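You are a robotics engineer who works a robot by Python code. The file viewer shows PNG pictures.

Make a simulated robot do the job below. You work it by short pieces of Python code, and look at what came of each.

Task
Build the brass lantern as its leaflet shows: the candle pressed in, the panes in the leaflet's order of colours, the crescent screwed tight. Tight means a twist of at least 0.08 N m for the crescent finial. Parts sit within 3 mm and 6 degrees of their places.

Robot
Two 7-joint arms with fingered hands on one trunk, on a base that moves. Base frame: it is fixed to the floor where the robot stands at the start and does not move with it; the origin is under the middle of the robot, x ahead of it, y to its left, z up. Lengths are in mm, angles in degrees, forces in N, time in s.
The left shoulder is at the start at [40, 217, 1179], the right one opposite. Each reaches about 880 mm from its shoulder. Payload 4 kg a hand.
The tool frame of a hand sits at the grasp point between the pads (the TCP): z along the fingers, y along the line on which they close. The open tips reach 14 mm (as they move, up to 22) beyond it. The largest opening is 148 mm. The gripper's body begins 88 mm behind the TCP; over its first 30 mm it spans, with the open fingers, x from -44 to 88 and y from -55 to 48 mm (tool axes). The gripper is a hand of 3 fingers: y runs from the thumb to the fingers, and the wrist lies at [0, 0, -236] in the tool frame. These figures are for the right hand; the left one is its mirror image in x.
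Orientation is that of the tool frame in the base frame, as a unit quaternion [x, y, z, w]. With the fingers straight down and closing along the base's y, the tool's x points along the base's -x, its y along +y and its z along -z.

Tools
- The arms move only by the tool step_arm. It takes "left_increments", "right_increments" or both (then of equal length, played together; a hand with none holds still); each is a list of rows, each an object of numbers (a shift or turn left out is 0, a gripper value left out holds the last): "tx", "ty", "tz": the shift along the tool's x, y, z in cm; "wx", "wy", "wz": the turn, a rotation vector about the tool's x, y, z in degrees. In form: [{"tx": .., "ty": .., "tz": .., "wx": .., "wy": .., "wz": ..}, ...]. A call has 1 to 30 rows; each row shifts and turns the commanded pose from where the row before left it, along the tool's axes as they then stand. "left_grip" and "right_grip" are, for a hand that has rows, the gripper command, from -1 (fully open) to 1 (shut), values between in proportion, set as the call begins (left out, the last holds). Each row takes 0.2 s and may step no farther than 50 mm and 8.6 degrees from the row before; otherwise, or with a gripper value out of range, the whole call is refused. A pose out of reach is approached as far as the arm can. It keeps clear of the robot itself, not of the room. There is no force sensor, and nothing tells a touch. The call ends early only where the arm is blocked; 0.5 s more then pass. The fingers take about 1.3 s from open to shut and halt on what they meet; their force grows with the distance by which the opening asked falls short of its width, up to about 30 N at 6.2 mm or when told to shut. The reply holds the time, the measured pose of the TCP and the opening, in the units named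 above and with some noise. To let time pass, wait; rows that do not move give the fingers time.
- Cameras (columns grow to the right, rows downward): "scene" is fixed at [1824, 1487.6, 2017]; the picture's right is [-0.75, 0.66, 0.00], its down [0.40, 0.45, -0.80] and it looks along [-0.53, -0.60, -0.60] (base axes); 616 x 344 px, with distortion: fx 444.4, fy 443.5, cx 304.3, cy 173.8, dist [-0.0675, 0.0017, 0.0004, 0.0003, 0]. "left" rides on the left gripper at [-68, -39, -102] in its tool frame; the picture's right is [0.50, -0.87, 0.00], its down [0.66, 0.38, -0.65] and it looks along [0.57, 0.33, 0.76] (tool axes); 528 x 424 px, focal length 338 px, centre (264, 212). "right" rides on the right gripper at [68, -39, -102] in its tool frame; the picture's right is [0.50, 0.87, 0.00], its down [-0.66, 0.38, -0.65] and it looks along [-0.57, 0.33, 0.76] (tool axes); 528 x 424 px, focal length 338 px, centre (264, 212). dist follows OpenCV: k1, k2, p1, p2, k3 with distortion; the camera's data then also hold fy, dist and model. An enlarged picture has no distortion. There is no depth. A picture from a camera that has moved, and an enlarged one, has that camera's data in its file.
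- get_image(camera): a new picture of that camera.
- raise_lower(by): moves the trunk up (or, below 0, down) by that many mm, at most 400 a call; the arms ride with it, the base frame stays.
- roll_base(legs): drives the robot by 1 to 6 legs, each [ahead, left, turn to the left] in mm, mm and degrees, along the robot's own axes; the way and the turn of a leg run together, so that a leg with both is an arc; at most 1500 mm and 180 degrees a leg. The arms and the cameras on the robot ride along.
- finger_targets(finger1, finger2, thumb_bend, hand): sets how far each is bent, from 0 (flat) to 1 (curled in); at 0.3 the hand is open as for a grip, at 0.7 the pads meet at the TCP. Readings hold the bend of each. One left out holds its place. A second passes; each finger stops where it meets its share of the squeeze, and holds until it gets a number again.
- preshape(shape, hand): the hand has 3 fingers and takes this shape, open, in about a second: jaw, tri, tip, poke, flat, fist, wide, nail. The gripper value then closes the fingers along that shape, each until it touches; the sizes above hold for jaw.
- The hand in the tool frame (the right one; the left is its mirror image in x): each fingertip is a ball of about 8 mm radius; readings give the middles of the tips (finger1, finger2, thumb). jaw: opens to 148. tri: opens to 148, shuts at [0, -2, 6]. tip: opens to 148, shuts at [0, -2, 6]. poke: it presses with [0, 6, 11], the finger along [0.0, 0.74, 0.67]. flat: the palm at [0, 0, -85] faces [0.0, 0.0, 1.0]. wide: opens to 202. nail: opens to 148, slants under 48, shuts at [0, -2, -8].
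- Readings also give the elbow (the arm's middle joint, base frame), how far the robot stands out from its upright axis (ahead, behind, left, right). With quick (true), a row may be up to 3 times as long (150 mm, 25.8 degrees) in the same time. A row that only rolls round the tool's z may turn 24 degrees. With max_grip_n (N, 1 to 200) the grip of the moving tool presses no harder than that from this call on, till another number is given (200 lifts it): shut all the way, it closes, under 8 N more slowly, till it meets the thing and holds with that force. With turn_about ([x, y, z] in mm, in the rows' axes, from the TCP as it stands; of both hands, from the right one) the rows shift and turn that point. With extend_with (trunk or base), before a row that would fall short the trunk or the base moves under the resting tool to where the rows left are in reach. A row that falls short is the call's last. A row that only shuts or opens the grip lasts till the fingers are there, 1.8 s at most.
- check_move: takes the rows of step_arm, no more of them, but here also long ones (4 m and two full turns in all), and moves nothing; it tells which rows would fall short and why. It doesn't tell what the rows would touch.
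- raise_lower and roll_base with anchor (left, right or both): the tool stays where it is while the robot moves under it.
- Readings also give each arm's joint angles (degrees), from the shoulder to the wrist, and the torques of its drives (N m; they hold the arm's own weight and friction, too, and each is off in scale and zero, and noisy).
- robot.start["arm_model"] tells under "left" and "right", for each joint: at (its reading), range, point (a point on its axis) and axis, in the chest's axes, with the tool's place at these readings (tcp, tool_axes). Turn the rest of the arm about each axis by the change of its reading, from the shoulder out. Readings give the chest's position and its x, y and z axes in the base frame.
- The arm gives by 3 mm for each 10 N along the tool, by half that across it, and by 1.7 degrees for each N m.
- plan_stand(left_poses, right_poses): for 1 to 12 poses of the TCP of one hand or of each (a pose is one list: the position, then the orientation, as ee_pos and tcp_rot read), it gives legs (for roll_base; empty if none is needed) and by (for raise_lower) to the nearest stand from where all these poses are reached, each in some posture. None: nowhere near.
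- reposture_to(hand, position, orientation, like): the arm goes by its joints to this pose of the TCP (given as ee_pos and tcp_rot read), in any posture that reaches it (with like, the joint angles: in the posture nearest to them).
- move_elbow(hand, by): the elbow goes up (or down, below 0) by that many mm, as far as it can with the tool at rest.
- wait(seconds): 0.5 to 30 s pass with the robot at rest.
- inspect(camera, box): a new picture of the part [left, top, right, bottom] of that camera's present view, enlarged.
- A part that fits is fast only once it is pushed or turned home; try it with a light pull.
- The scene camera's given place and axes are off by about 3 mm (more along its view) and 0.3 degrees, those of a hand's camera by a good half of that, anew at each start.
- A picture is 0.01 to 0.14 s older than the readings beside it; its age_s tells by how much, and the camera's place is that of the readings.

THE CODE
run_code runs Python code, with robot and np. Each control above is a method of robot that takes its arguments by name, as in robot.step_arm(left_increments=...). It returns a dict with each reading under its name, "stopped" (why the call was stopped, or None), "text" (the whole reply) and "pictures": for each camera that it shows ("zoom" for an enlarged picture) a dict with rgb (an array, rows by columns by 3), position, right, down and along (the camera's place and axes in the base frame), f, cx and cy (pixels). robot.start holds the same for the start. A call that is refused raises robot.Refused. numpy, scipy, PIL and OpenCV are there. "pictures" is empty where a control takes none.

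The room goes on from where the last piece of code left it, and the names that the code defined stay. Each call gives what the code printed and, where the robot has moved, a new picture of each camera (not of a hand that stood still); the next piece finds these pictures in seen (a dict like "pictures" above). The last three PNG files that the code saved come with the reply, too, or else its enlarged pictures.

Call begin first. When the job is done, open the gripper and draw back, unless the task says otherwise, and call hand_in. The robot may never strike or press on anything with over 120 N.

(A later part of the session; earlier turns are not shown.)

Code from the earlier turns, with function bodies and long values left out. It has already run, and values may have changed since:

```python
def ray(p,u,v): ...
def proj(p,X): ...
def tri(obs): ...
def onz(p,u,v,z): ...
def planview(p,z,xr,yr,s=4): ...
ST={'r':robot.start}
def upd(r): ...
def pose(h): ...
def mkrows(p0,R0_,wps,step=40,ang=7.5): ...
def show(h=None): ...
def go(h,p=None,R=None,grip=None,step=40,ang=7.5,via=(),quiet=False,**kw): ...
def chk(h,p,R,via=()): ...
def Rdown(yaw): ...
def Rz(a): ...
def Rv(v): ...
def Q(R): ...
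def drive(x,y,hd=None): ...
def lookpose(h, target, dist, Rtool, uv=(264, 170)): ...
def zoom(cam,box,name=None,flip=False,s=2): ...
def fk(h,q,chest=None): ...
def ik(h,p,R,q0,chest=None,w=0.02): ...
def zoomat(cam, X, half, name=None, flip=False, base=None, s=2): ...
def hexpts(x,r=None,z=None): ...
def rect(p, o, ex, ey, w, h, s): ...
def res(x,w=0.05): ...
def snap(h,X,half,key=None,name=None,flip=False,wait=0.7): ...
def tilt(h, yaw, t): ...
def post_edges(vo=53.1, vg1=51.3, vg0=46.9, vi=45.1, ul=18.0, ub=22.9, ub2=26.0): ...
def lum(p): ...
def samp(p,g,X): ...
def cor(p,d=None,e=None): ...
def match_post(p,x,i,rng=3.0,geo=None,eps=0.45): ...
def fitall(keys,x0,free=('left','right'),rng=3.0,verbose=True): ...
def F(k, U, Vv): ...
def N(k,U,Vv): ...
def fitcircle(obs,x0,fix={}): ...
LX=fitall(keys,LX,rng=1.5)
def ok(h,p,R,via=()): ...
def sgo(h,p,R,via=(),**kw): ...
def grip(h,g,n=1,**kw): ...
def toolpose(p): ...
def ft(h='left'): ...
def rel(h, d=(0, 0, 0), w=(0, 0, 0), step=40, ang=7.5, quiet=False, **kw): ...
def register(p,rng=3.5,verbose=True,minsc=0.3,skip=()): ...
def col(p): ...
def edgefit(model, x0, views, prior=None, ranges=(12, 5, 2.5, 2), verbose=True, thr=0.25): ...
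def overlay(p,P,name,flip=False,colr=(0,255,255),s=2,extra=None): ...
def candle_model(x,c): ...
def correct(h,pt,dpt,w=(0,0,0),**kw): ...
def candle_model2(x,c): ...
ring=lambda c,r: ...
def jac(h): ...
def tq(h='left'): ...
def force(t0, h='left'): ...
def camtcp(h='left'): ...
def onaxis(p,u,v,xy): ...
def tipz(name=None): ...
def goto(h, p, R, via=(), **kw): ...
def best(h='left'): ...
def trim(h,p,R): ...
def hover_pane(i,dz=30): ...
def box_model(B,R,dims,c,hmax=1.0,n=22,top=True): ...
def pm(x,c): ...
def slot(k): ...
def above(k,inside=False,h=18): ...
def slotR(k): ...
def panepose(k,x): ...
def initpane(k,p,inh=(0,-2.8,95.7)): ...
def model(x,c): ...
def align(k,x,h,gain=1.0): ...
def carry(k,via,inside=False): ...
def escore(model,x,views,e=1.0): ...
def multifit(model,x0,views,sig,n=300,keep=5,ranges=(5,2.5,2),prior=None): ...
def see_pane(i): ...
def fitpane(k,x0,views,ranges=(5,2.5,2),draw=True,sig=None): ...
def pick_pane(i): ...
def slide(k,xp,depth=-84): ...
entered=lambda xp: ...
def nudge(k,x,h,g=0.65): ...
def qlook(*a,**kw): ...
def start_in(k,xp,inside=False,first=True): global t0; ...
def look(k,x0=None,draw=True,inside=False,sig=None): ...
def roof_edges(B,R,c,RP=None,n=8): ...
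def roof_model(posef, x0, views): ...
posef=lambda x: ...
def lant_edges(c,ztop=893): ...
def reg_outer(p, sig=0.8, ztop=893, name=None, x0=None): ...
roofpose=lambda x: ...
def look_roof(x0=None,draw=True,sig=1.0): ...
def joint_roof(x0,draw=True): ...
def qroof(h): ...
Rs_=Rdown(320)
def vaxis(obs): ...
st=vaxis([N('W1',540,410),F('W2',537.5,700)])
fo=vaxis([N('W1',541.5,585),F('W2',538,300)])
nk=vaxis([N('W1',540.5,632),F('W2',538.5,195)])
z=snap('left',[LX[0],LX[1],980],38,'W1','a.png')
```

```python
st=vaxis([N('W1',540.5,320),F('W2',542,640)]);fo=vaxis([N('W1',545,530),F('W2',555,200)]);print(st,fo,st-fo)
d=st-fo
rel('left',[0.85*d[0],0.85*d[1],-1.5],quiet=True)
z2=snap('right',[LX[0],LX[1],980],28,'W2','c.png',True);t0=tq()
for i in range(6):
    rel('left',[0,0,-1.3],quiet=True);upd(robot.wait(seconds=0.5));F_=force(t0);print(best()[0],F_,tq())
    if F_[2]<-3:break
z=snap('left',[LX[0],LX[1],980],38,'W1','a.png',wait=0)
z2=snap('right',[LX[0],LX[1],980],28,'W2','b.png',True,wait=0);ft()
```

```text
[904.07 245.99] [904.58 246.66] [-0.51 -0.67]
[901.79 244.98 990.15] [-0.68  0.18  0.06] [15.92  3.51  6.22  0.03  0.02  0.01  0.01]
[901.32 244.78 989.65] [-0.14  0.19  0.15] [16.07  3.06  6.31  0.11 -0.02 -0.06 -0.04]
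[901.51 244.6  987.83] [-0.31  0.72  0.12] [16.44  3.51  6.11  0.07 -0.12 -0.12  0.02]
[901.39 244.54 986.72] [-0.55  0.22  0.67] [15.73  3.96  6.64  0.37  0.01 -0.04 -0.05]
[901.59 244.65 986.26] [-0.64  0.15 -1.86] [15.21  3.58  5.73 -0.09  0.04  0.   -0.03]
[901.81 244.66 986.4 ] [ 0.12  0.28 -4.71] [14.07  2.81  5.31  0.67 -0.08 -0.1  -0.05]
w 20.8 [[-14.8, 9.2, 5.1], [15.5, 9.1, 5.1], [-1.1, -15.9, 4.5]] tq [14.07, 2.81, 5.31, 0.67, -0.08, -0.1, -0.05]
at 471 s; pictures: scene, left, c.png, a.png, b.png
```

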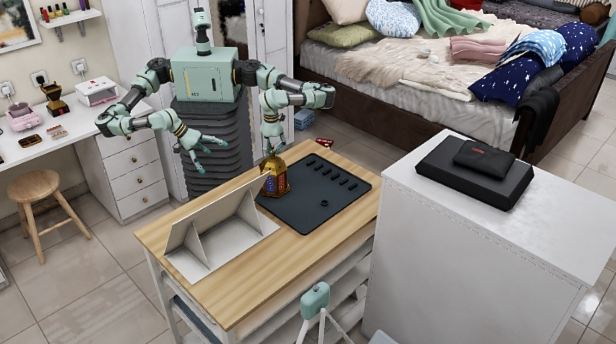

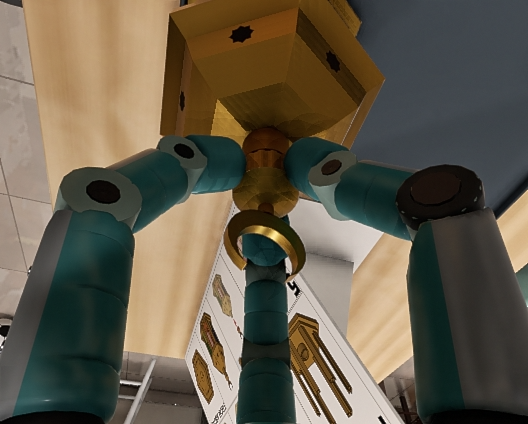

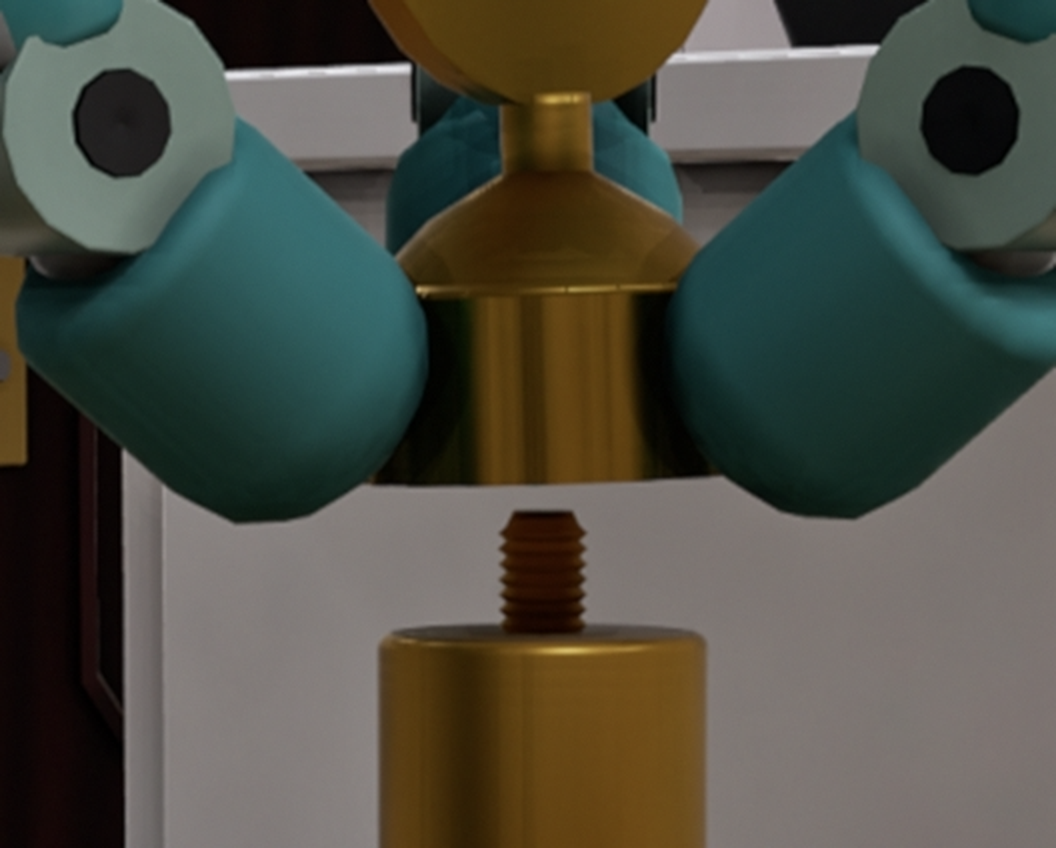

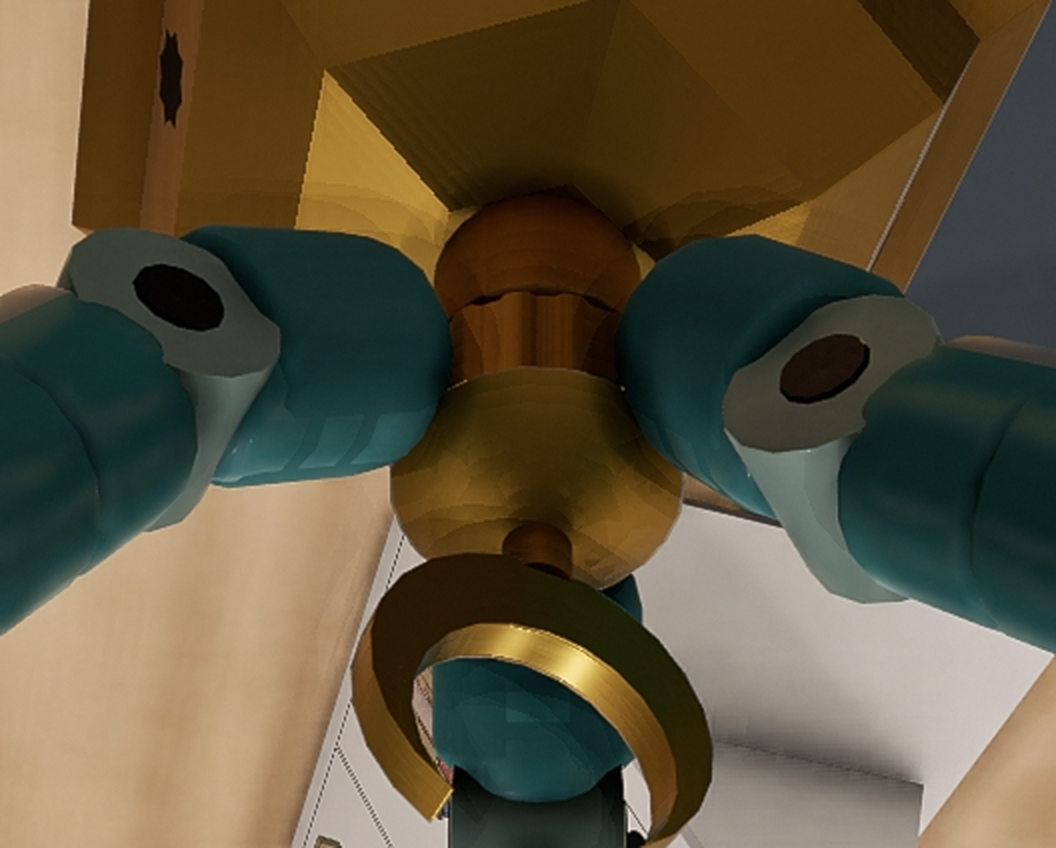

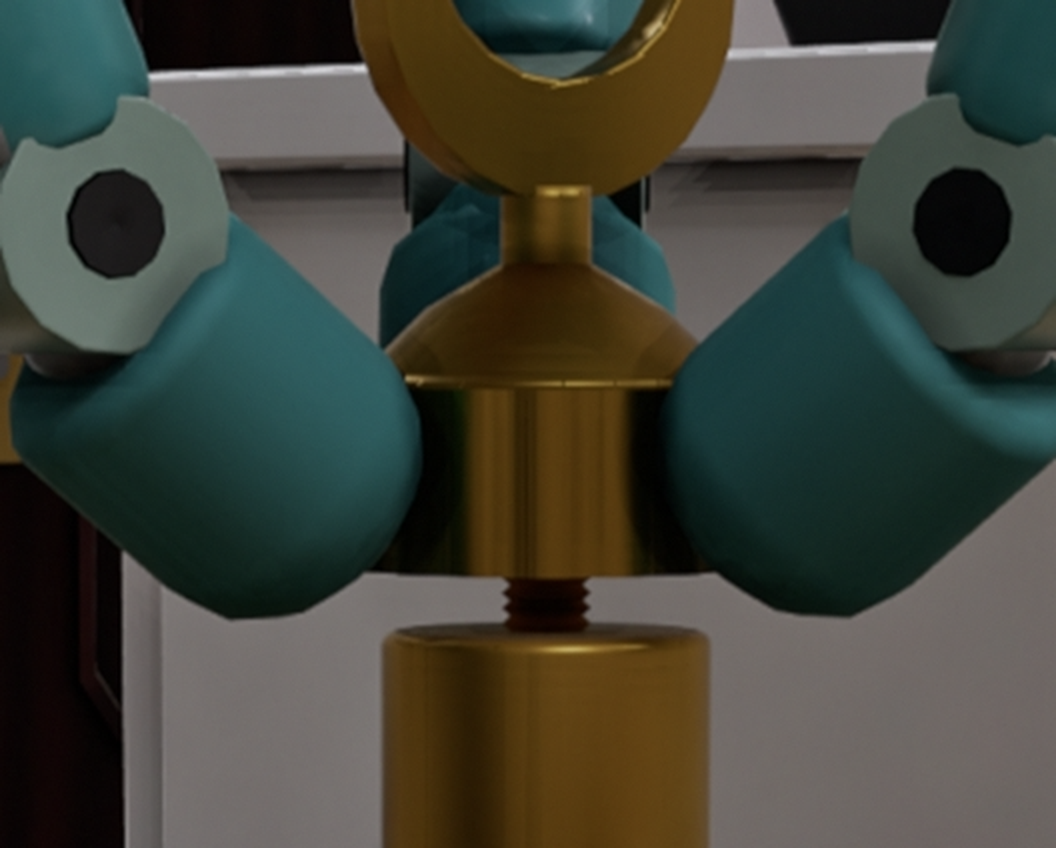

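```python
def gap(name=None):
    z2=snap('right',[LX[0],LX[1],980],28,'W2',name,True,wait=0)
    a=z2['rgb'][::-1,::-1].astype(float)
    # neck's sides, then the height of the foot's upper rim and the grey gap
    out=[]
    for c0 in (232,312):
        s=a[240:335,c0-4:c0+5].mean(1);g=(s[:,2]/(s[:,0]+1)>0.8)&(s[:,2]>45)
        out.append(g.sum()*0.132)
    return np.round(out,2)
def turn(deg,feed=0.0,step=8,**kw):
    n=int(np.ceil(abs(deg)/step))
    r=upd(robot.step_arm(left_increments=[{'wz':deg/n,'tz':feed/10/n}]*n,**kw))
    if r['stopped']:print('STOP',r['stopped'])
    return r
def yaw():
    R=pose('left')[1];return np.degrees(np.arctan2(R[1,1],R[0,1]))%360
def t7(n=4):
    v=[]
    for i in range(n):upd(robot.wait(seconds=0.5));v.append(tq())
    return np.mean(v,0)
print(gap(),t7())
for i in range(2):
    turn(60,0.1);print(round(yaw(),1),force(t0),t7(),best()[0])
print(gap('b.png'))
z=snap('left',[LX[0],LX[1],980],50,'W1','a.png',wait=0);ft()
```

```text
[3.17 2.9 ] [14.04  3.29  5.44  0.41 -0.04 -0.13  0.01]
260.4 [ 0.3  -2.11 -5.23] [13.15  1.77  4.79  0.41  0.33  0.15 -0.04] [902.3  245.49 986.11]
200.0 [-0.13 -2.32 -2.63] [13.53  0.3   5.49  0.69  0.46  0.33 -0.04] [902.36 244.89 985.78]
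[2.64 2.77]
w 21.2 [[-14.8, 8.6, 4.5], [15.5, 9.1, 5.1], [0.2, -16.8, 5.2]] tq [13.87, 0.22, 5.01, 0.73, 0.47, 0.36, -0.08]
at 481 s; pictures: scene, left, b.png, a.png
```

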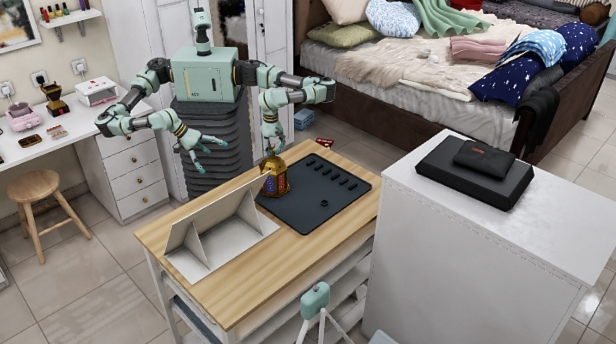

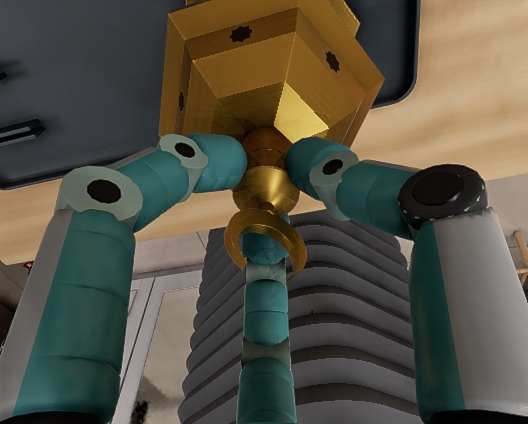

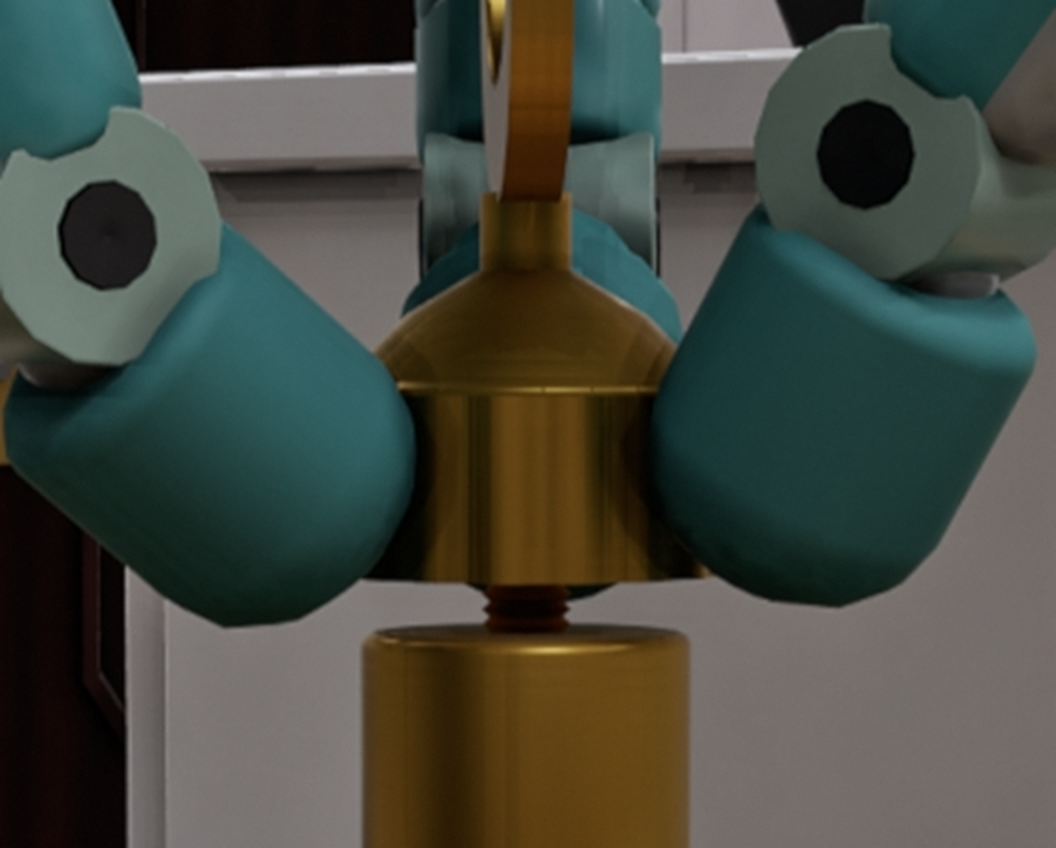

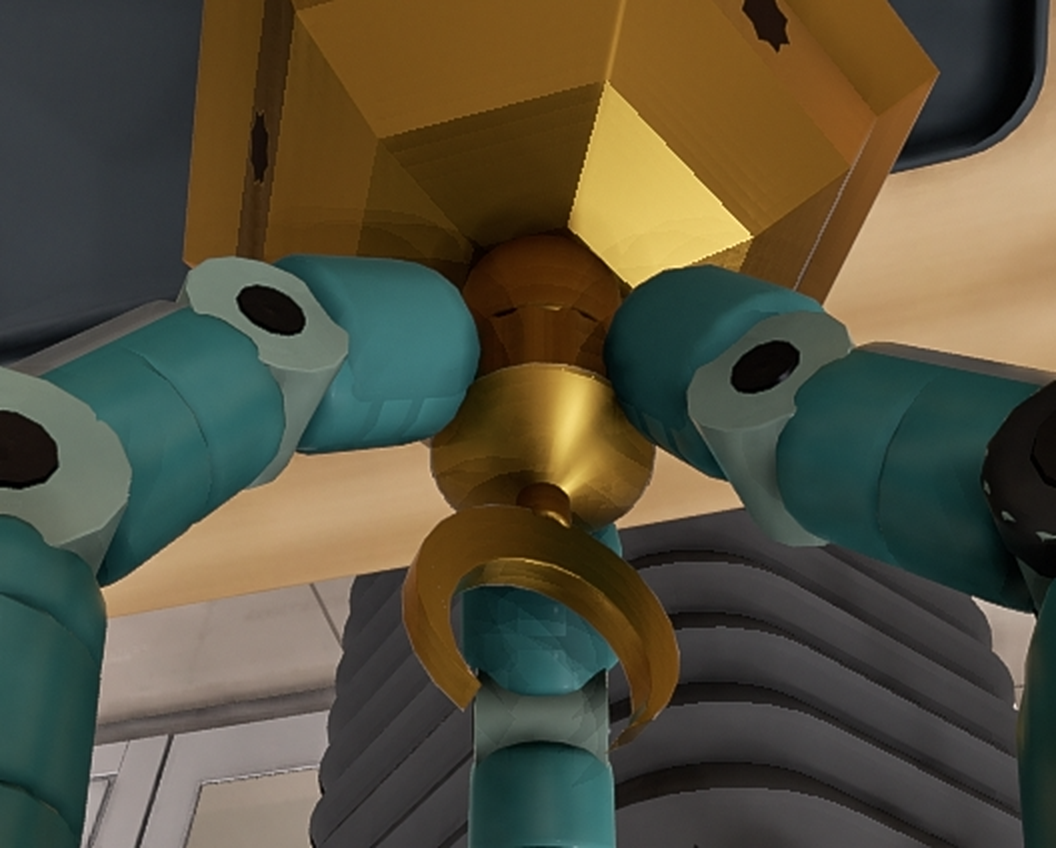

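```python
import inspect as _i
print(pose('left'))
print(yaw())
```

```text
(array([901.9, 244.9, 985.7]), array([[ 0.34, -0.94,  0.01],
       [-0.94, -0.34,  0.  ],
       [-0.  , -0.01, -1.  ]]))
200.10949047627847
at 481 s; pictures: none, as the robot has not moved
```

```python
print(gap('a.png'))
for k in range(3):
    r=turn(40,0.11);print(round(yaw(),1),pose('left')[0],tq().round(2),r['left_width'])
print(t7(3).round(2),force(t0).round(1))
print(gap('b.png'))
z=snap('right',[LX[0],LX[1],940],110,None,'c.png',True,wait=0)
```

```text
[2.51 2.77]
160.2 [902.4 244.5 985.6] [14.1  -0.06  5.16  0.86  0.59  0.54 -0.05] 21.2
119.8 [901.4 244.3 984.5] [14.32  0.55  4.82 -0.02  0.15  0.6  -0.08] 20.9
79.9 [901.8 243.9 984.8] [13.9  -1.    4.9   0.04 -0.34  0.29 -0.04] 21.4
[14.01 -1.14  5.3  -0.22 -0.22  0.29 -0.02] [-1.4  0.7 -4.1]
[2.11 2.51]
at 488 s; pictures: scene, left, a.png, b.png, c.png
```

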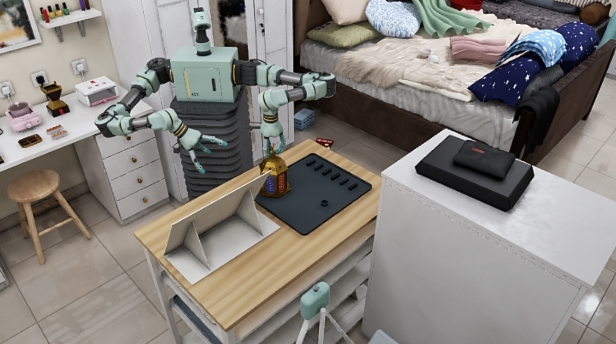

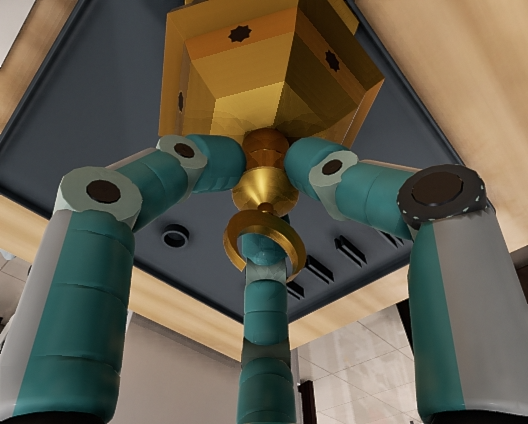

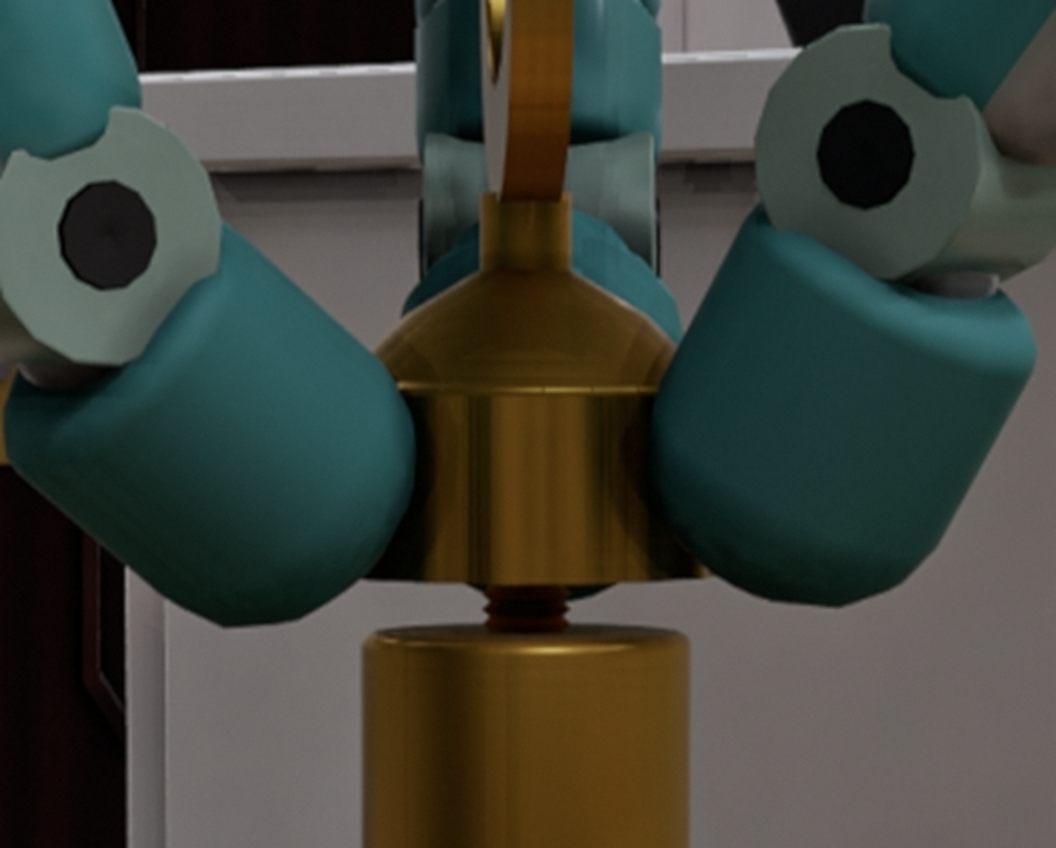

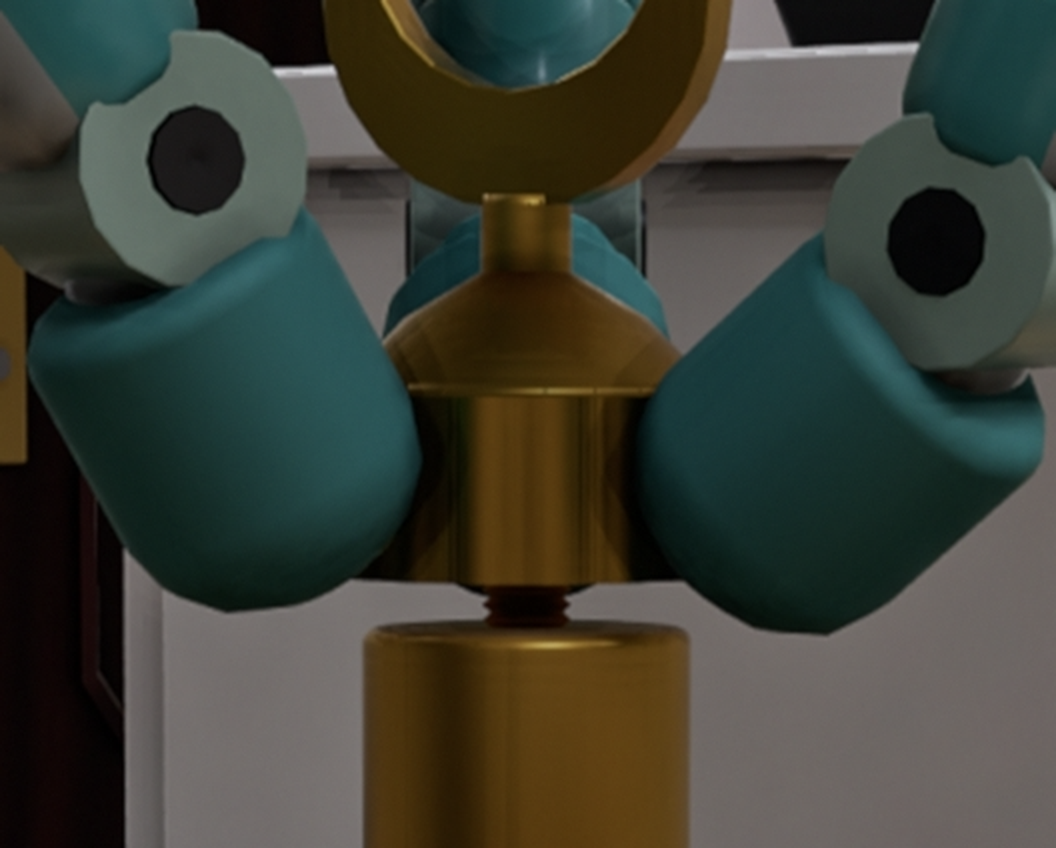

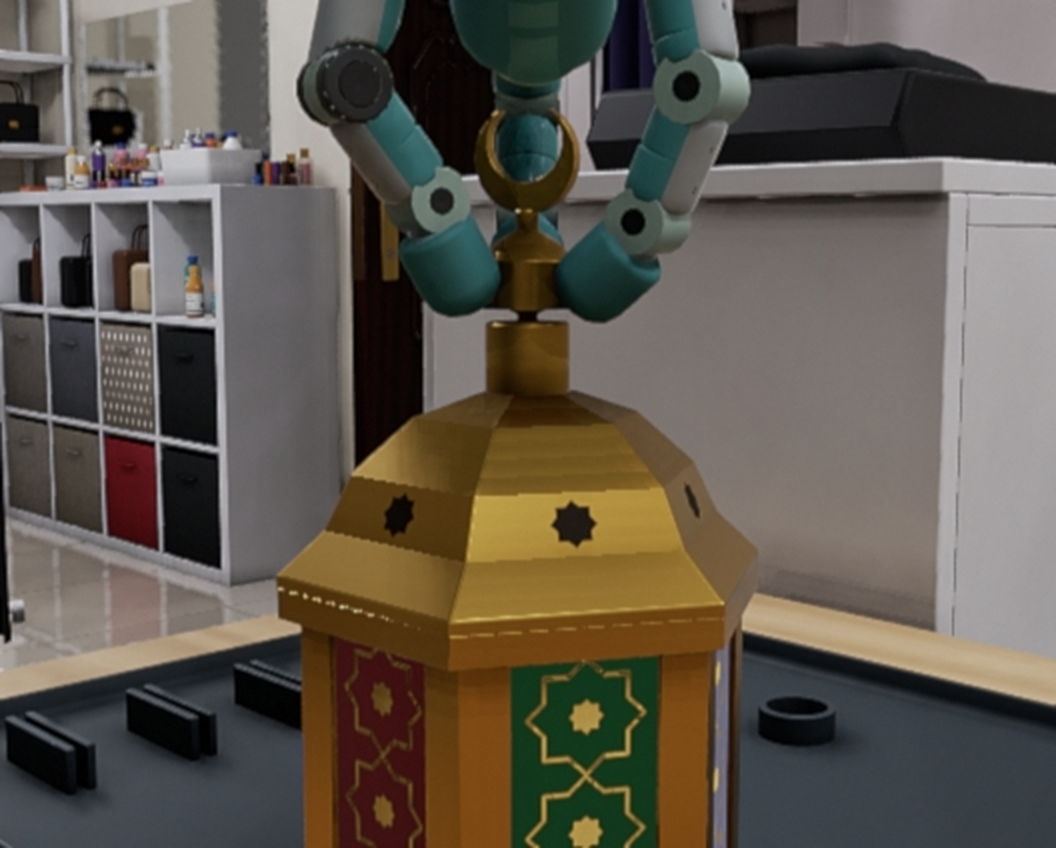

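```python
grip('left',0.45)
print(pose('left')[0],t7(1).round(2))
turn(-240,0,step=16)
print(round(yaw(),1),pose('left')[0],t7(2).round(2),force(t0).round(1),ST['r']['left_width'])
print(gap('a.png'))
z=snap('left',[LX[0],LX[1],980],45,None,'b.png',False,wait=0)
```

```text
w 41.6 [[-24.5, 14.4, 5.2], [24.1, 14.1, 4.8], [-0.5, -28.9, 5.5]] [0.59, 0.6, 0.59] None
[901.  244.  983.7] [15.58 -2.51  6.11  0.01  0.02  0.01  0.  ]
320.1 [901.5 244.1 983.6] [15.72  3.08  5.8   0.26 -0.02 -0.04 -0.01] [-0.5  0.2 -1.3] 41.6
[2.51 2.38]
at 494 s; pictures: scene, left, a.png, b.png
```

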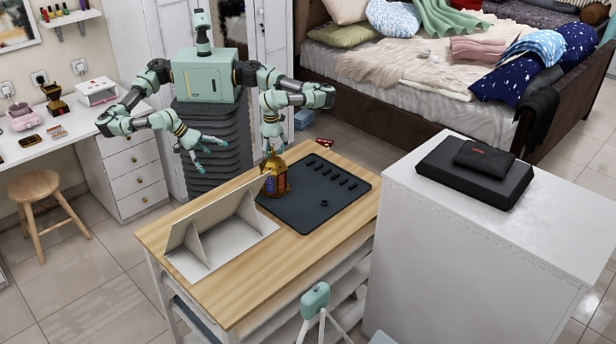

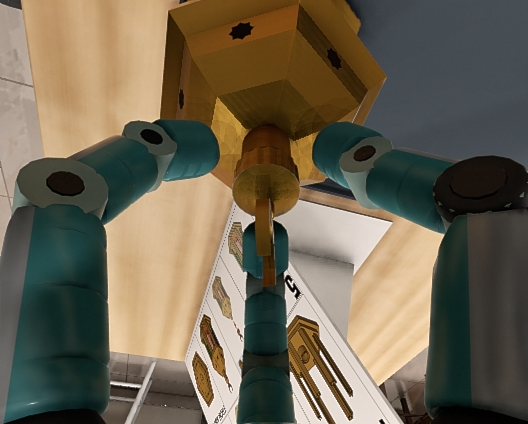

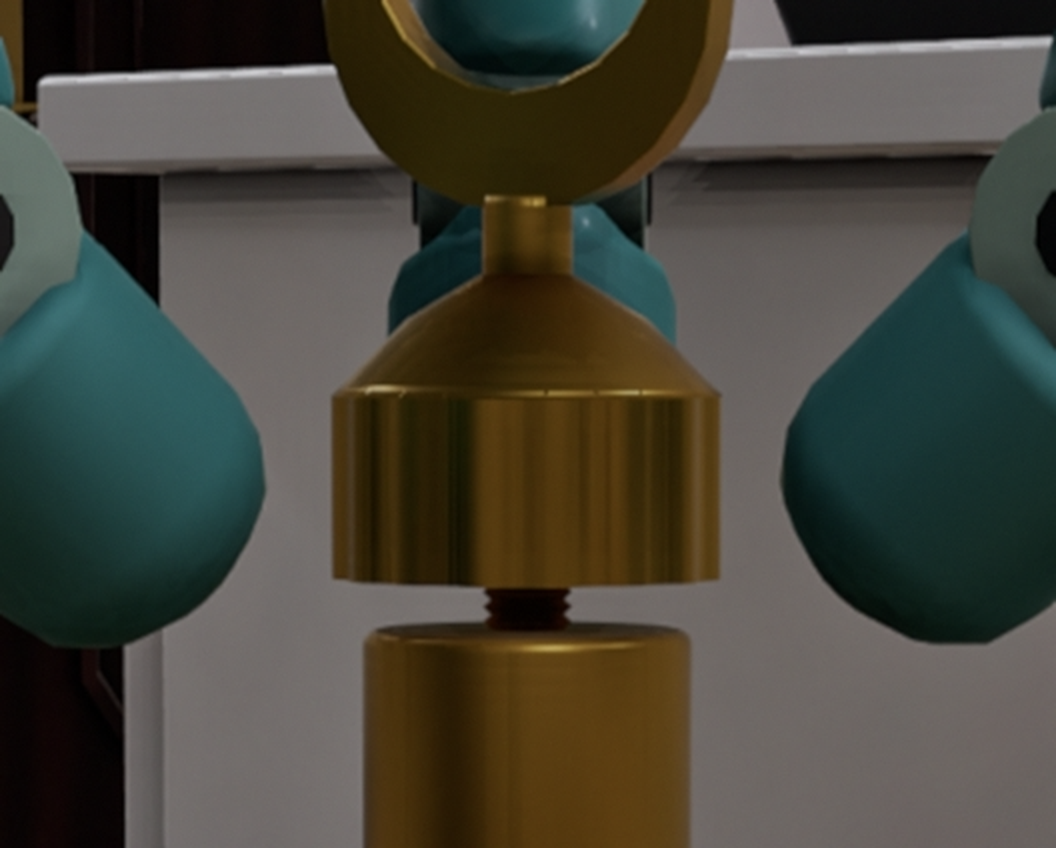

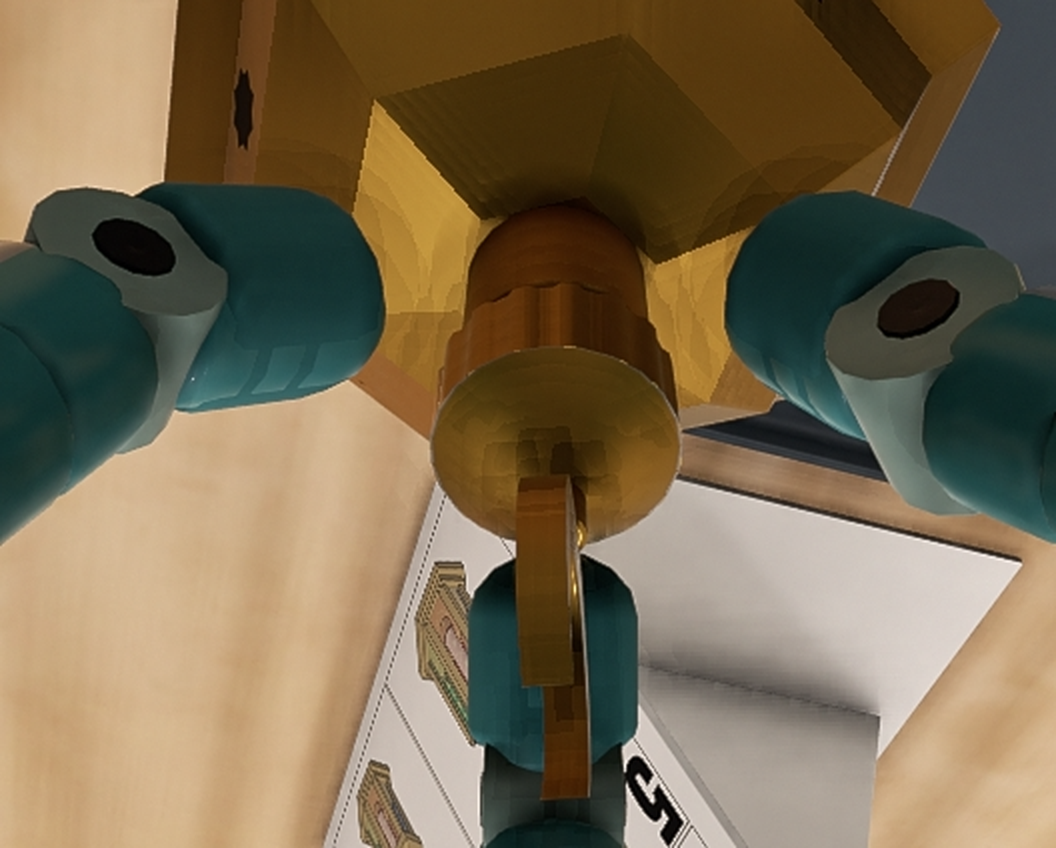

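```python
t0=t7(3)
grip('left',1.0,max_grip_n=6)
grip('left',1.0,max_grip_n=12)
print(pose('left')[0],t7(2).round(2),force(t0).round(1))
print(gap('a.png'))
for k in range(6):
    r=turn(40,0.11);print(round(yaw(),1),pose('left')[0],tq().round(2),r['left_width'])
    if tq()[6]<-0.18:break
print(t7(2).round(2),force(t0).round(1))
print(gap('b.png'))
```

```text
w 20.9 [[-16.4, 10.5, 6.3], [15.5, 10.3, 4.6], [-0.1, -16.5, 5.8]] [0.65, 0.64, 0.65] None
w 21.2 [[-15.3, 9.7, 5.0], [15.5, 10.3, 4.6], [-0.1, -16.5, 5.8]] [0.65, 0.64, 0.65] None
[902.2 245.6 983.8] [16.19  3.04  6.22  0.31  0.03 -0.07 -0.02] [ 1.  -0.4  0.8]
[2.11 2.51]
280.2 [902.2 245.6 983.7] [16.19  1.59  6.18  0.14  0.13  0.02 -0.07] 20.7
239.9 [901.1 245.4 982.6] [14.76  0.74  6.12 -0.08  0.05 -0.03  0.01] 20.7
199.8 [900.9 245.1 983.1] [15.66 -0.6   6.18 -0.05  0.01  0.06 -0.03] 20.9
159.8 [901.  244.9 982.9] [16.24 -0.84  6.07  0.22  0.16  0.1  -0.09] 21.3
119.9 [901.6 245.2 982.7] [16.24 -1.09  6.71  0.26  0.1  -0.05 -0.12] 20.7
79.8 [900.6 244.9 983.1] [16.4  -2.61  6.05  0.21  0.17  0.2  -0.08] 20.7
[15.38 -2.37  6.4   0.12  0.12  0.18 -0.02] [ 0.7 -1.3  0.6]
[0.66 1.72]
at 508 s; pictures: scene, left, a.png, b.png
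```

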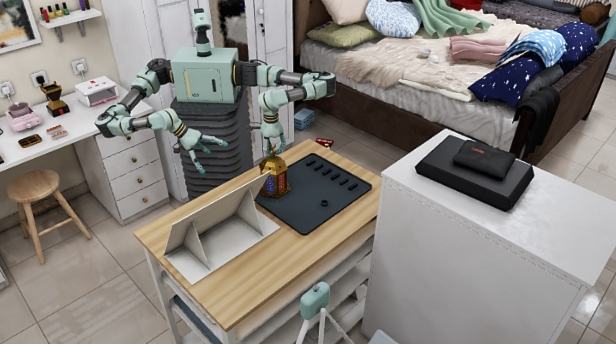

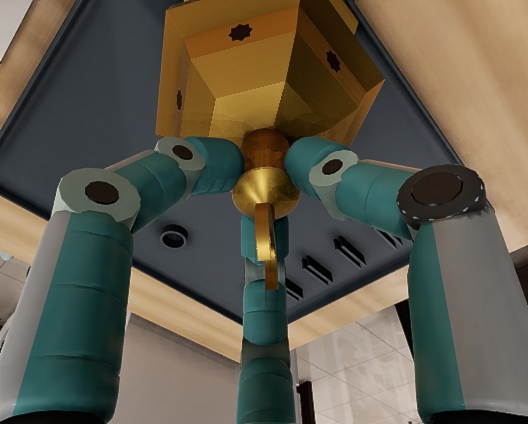

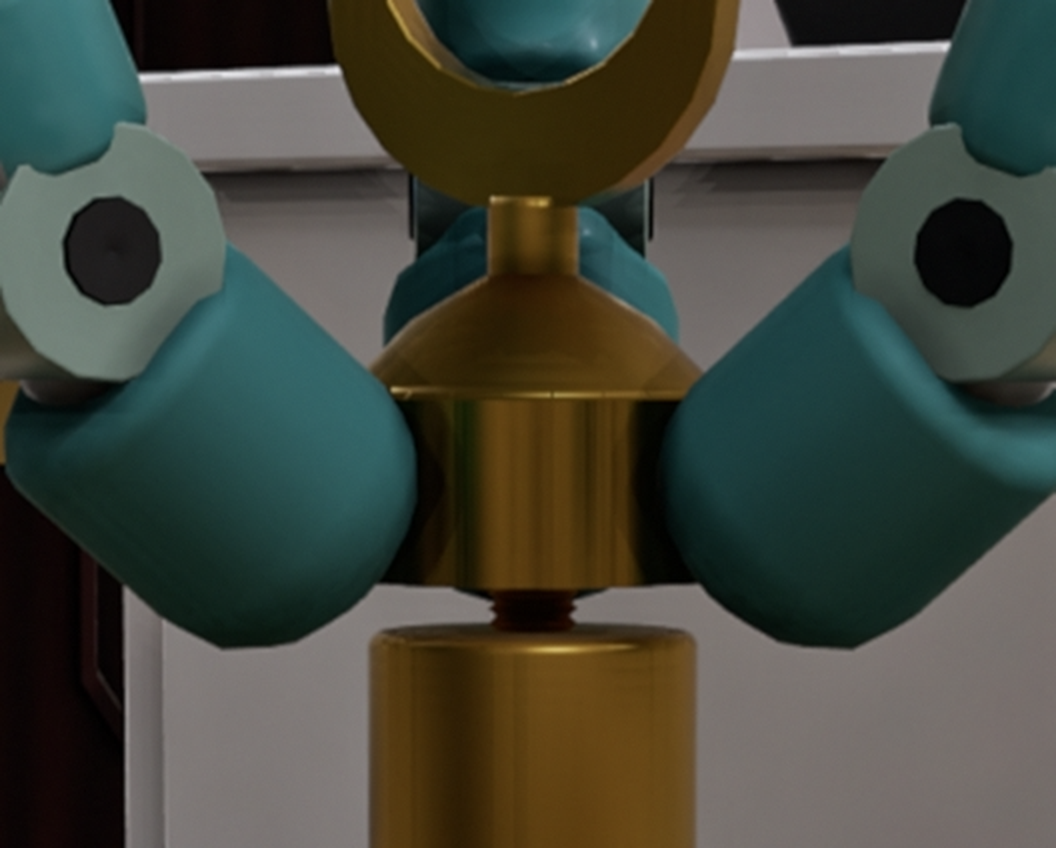

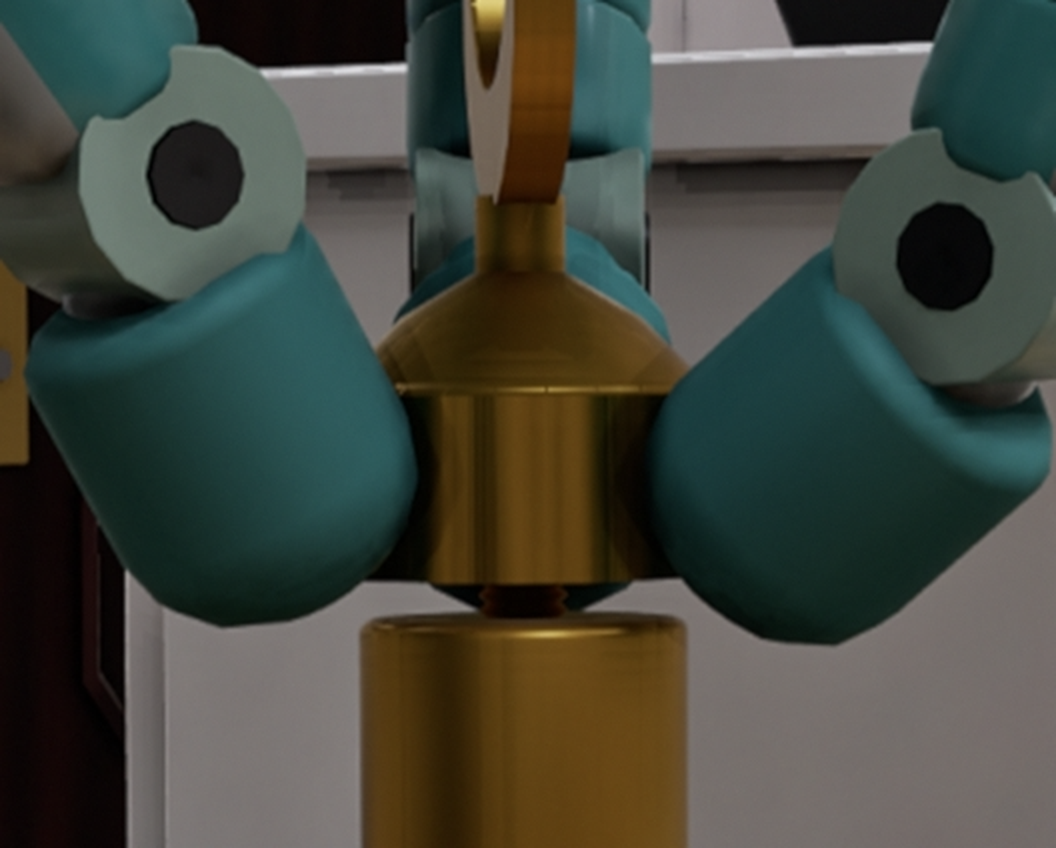

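```python
def dz(mm):
    return upd(robot.step_arm(left_increments=[{'tz':mm/10}]))
dz(1.3)
print(pose('left')[0],t7(2).round(2),force(t0).round(1))
print(gap('a.png'))
grip('left',0.45)
dz(-1.3)
turn(-240,0,step=16)
print(round(yaw(),1),pose('left')[0],gap('b.png'))
t0=t7(2)
grip('left',1.0,max_grip_n=6)
grip('left',1.0,max_grip_n=12)
dz(1.3)
for k in range(6):
    r=turn(40,0.11);print(round(yaw(),1),pose('left')[0],tq().round(2),r['left_width'])
    if tq()[6]<-0.2:break
print(t7(2).round(2),force(t0).round(1))
print(gap('c.png'))
```

```text
[901.6 243.9 982.9] [15.02 -2.58  5.62  0.15  0.12  0.18  0.01] [ 1.  -1.3 -1.1]
[0.92 1.32]
w 41.1 [[-25.3, 14.1, 5.5], [24.0, 15.1, 6.5], [0.3, -27.7, 6.4]] [0.59, 0.59, 0.59] None
320.1 [901.  245.6 983. ] [1.72 1.72]
w 21.5 [[-15.2, 8.5, 6.1], [17.7, 9.9, 5.8], [0.3, -17.5, 6.8]] [0.65, 0.64, 0.64] None
w 21.2 [[-15.2, 8.5, 6.1], [17.7, 9.9, 5.8], [0.3, -17.5, 6.8]] [0.65, 0.64, 0.64] None
279.8 [901.1 244.9 982.7] [13.72  2.16  4.92  0.83  0.16  0.02 -0.06] 21.9
239.7 [901.6 244.6 982.7] [14.4   2.12  4.95  0.4   0.58  0.35 -0.06] 21.4
200.0 [901.6 244.5 982.5] [14.17  1.8   5.15  1.3   0.41  0.34 -0.05] 21.4
160.0 [901.3 244.8 982.3] [14.46 -0.55  5.22  0.25  0.09  0.07 -0.02] 21.4
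120.0 [900.3 244.5 983.4] [14.8   0.    5.58 -0.71 -0.26  0.   -0.11] 21.3
80.1 [900.2 244.5 983.7] [14.84 -2.46  5.75 -0.57 -0.15 -0.01  0.07] 20.9
[14.74 -2.39  6.02 -0.03 -0.13 -0.08  0.  ] [ 2.2 -0.3 -2.7]
[0.53 1.06]
at 529 s; pictures: scene, a.png, b.png, c.png
```

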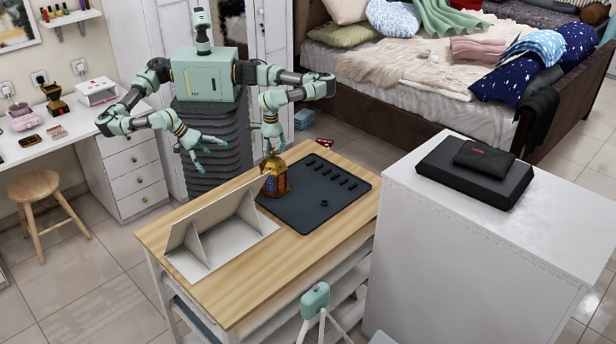

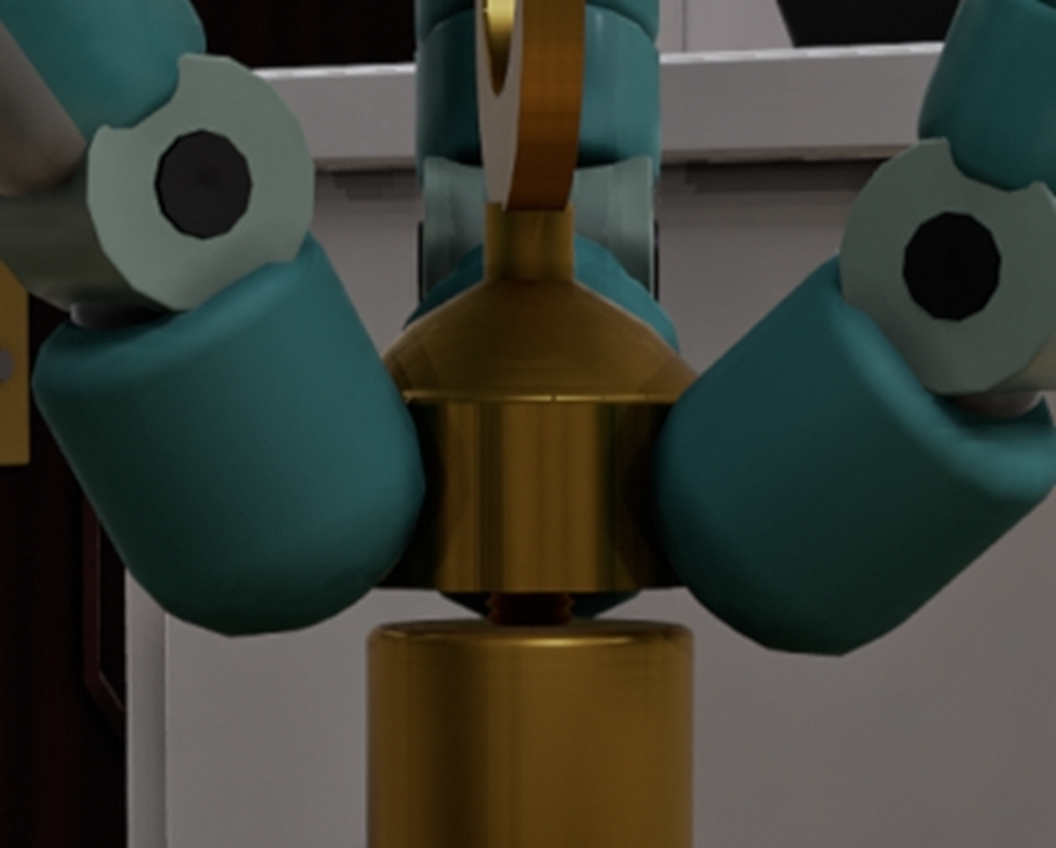

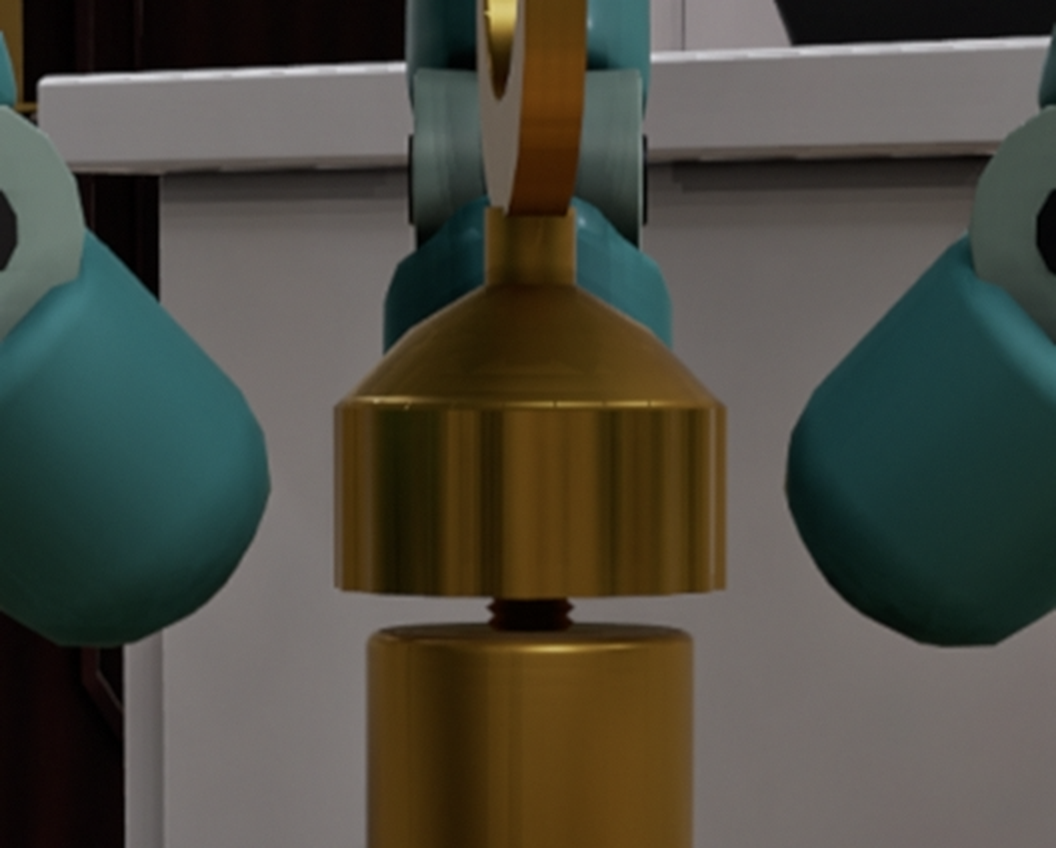

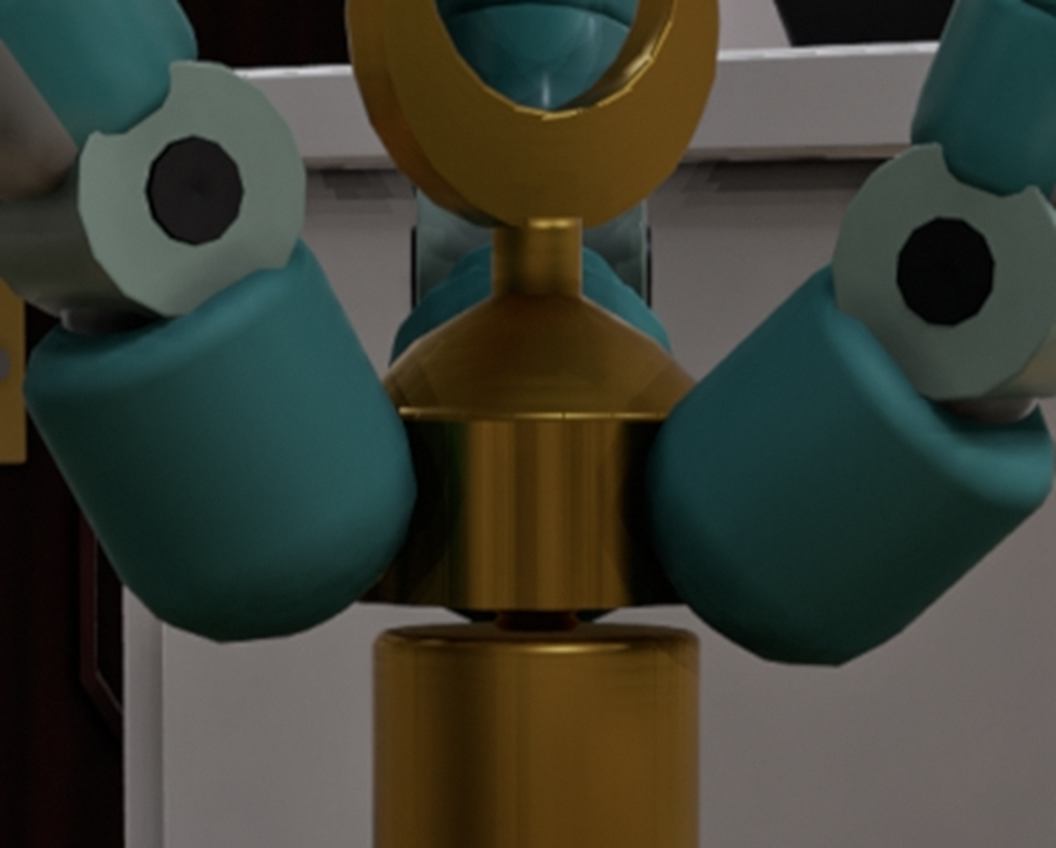

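```python
def regrip(back=240):
    global t0
    grip('left',0.45)
    dz(-1.3)
    turn(-back,0,step=16)
    t0=t7(2)
    print(round(yaw(),1),pose('left')[0],gap('a.png'),t0.round(2))
    grip('left',1.0,max_grip_n=6)
    grip('left',1.0,max_grip_n=12)
    dz(1.3)
def stroke(total=240,st=20,lim=-0.13):
    done=0
    while done<total-0.1:
        r=turn(st,st/360);done+=st;t=tq()[6]
        if t<lim+0.03:t=t7(2)[6]
        print(round(yaw(),1),pose('left')[0],round(tq()[6],2),round(t,2),r['left_width'])
        if t<lim:print('rise');break
    return done
regrip()
stroke()
print(t7(2).round(2),force(t0).round(1))
print(gap('b.png'))
z=snap('right',[LX[0],LX[1],900],130,'Lfull','c.png',True,wait=0)
```

```text
w 40.4 [[-23.8, 14.0, 5.8], [23.9, 14.1, 6.0], [0.4, -28.3, 5.8]] [0.59, 0.59, 0.59] None
319.8 [901.4 245.4 983.9] [1.06 0.92] [15.74  3.6   5.72  0.16  0.04 -0.02 -0.06]
w 20.1 [[-15.8, 9.9, 5.6], [16.0, 8.6, 6.0], [0.3, -17.7, 5.8]] [0.65, 0.64, 0.65] None
w 20.0 [[-14.9, 9.0, 4.6], [14.7, 8.3, 6.5], [0.3, -17.7, 5.8]] [0.65, 0.65, 0.65] None
300.0 [901.9 244.5 982.9] -0.03 -0.04 20.3
280.0 [902.  245.6 983.6] -0.05 -0.05 20.3
260.0 [902.2 245.8 983.7] -0.04 -0.04 20.0
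240.2 [902.3 245.6 983.5] -0.04 -0.04 20.1
219.7 [902.1 245.3 983.5] -0.04 -0.01 20.1
200.2 [902.  245.5 983.6] -0.05 -0.04 20.0
180.2 [901.9 245.4 983.7] -0.02 -0.02 20.3
160.0 [902.  245.4 983.4] -0.08 -0.08 19.8
140.0 [903.1 245.7 982.3] -0.08 -0.08 20.3
119.7 [903.  244.1 982.5] -0.07 -0.07 20.3
99.6 [902.7 243.9 982.5] -0.09 -0.09 20.3
80.1 [901.6 243.3 982.7] -0.04 -0.04 20.3
[14.41 -1.52  5.52 -0.72 -0.32  0.1  -0.02] [-0.1  0.9 -2.5]
[0. 0.]
at 555 s; pictures: scene, a.png, b.png, c.png
```

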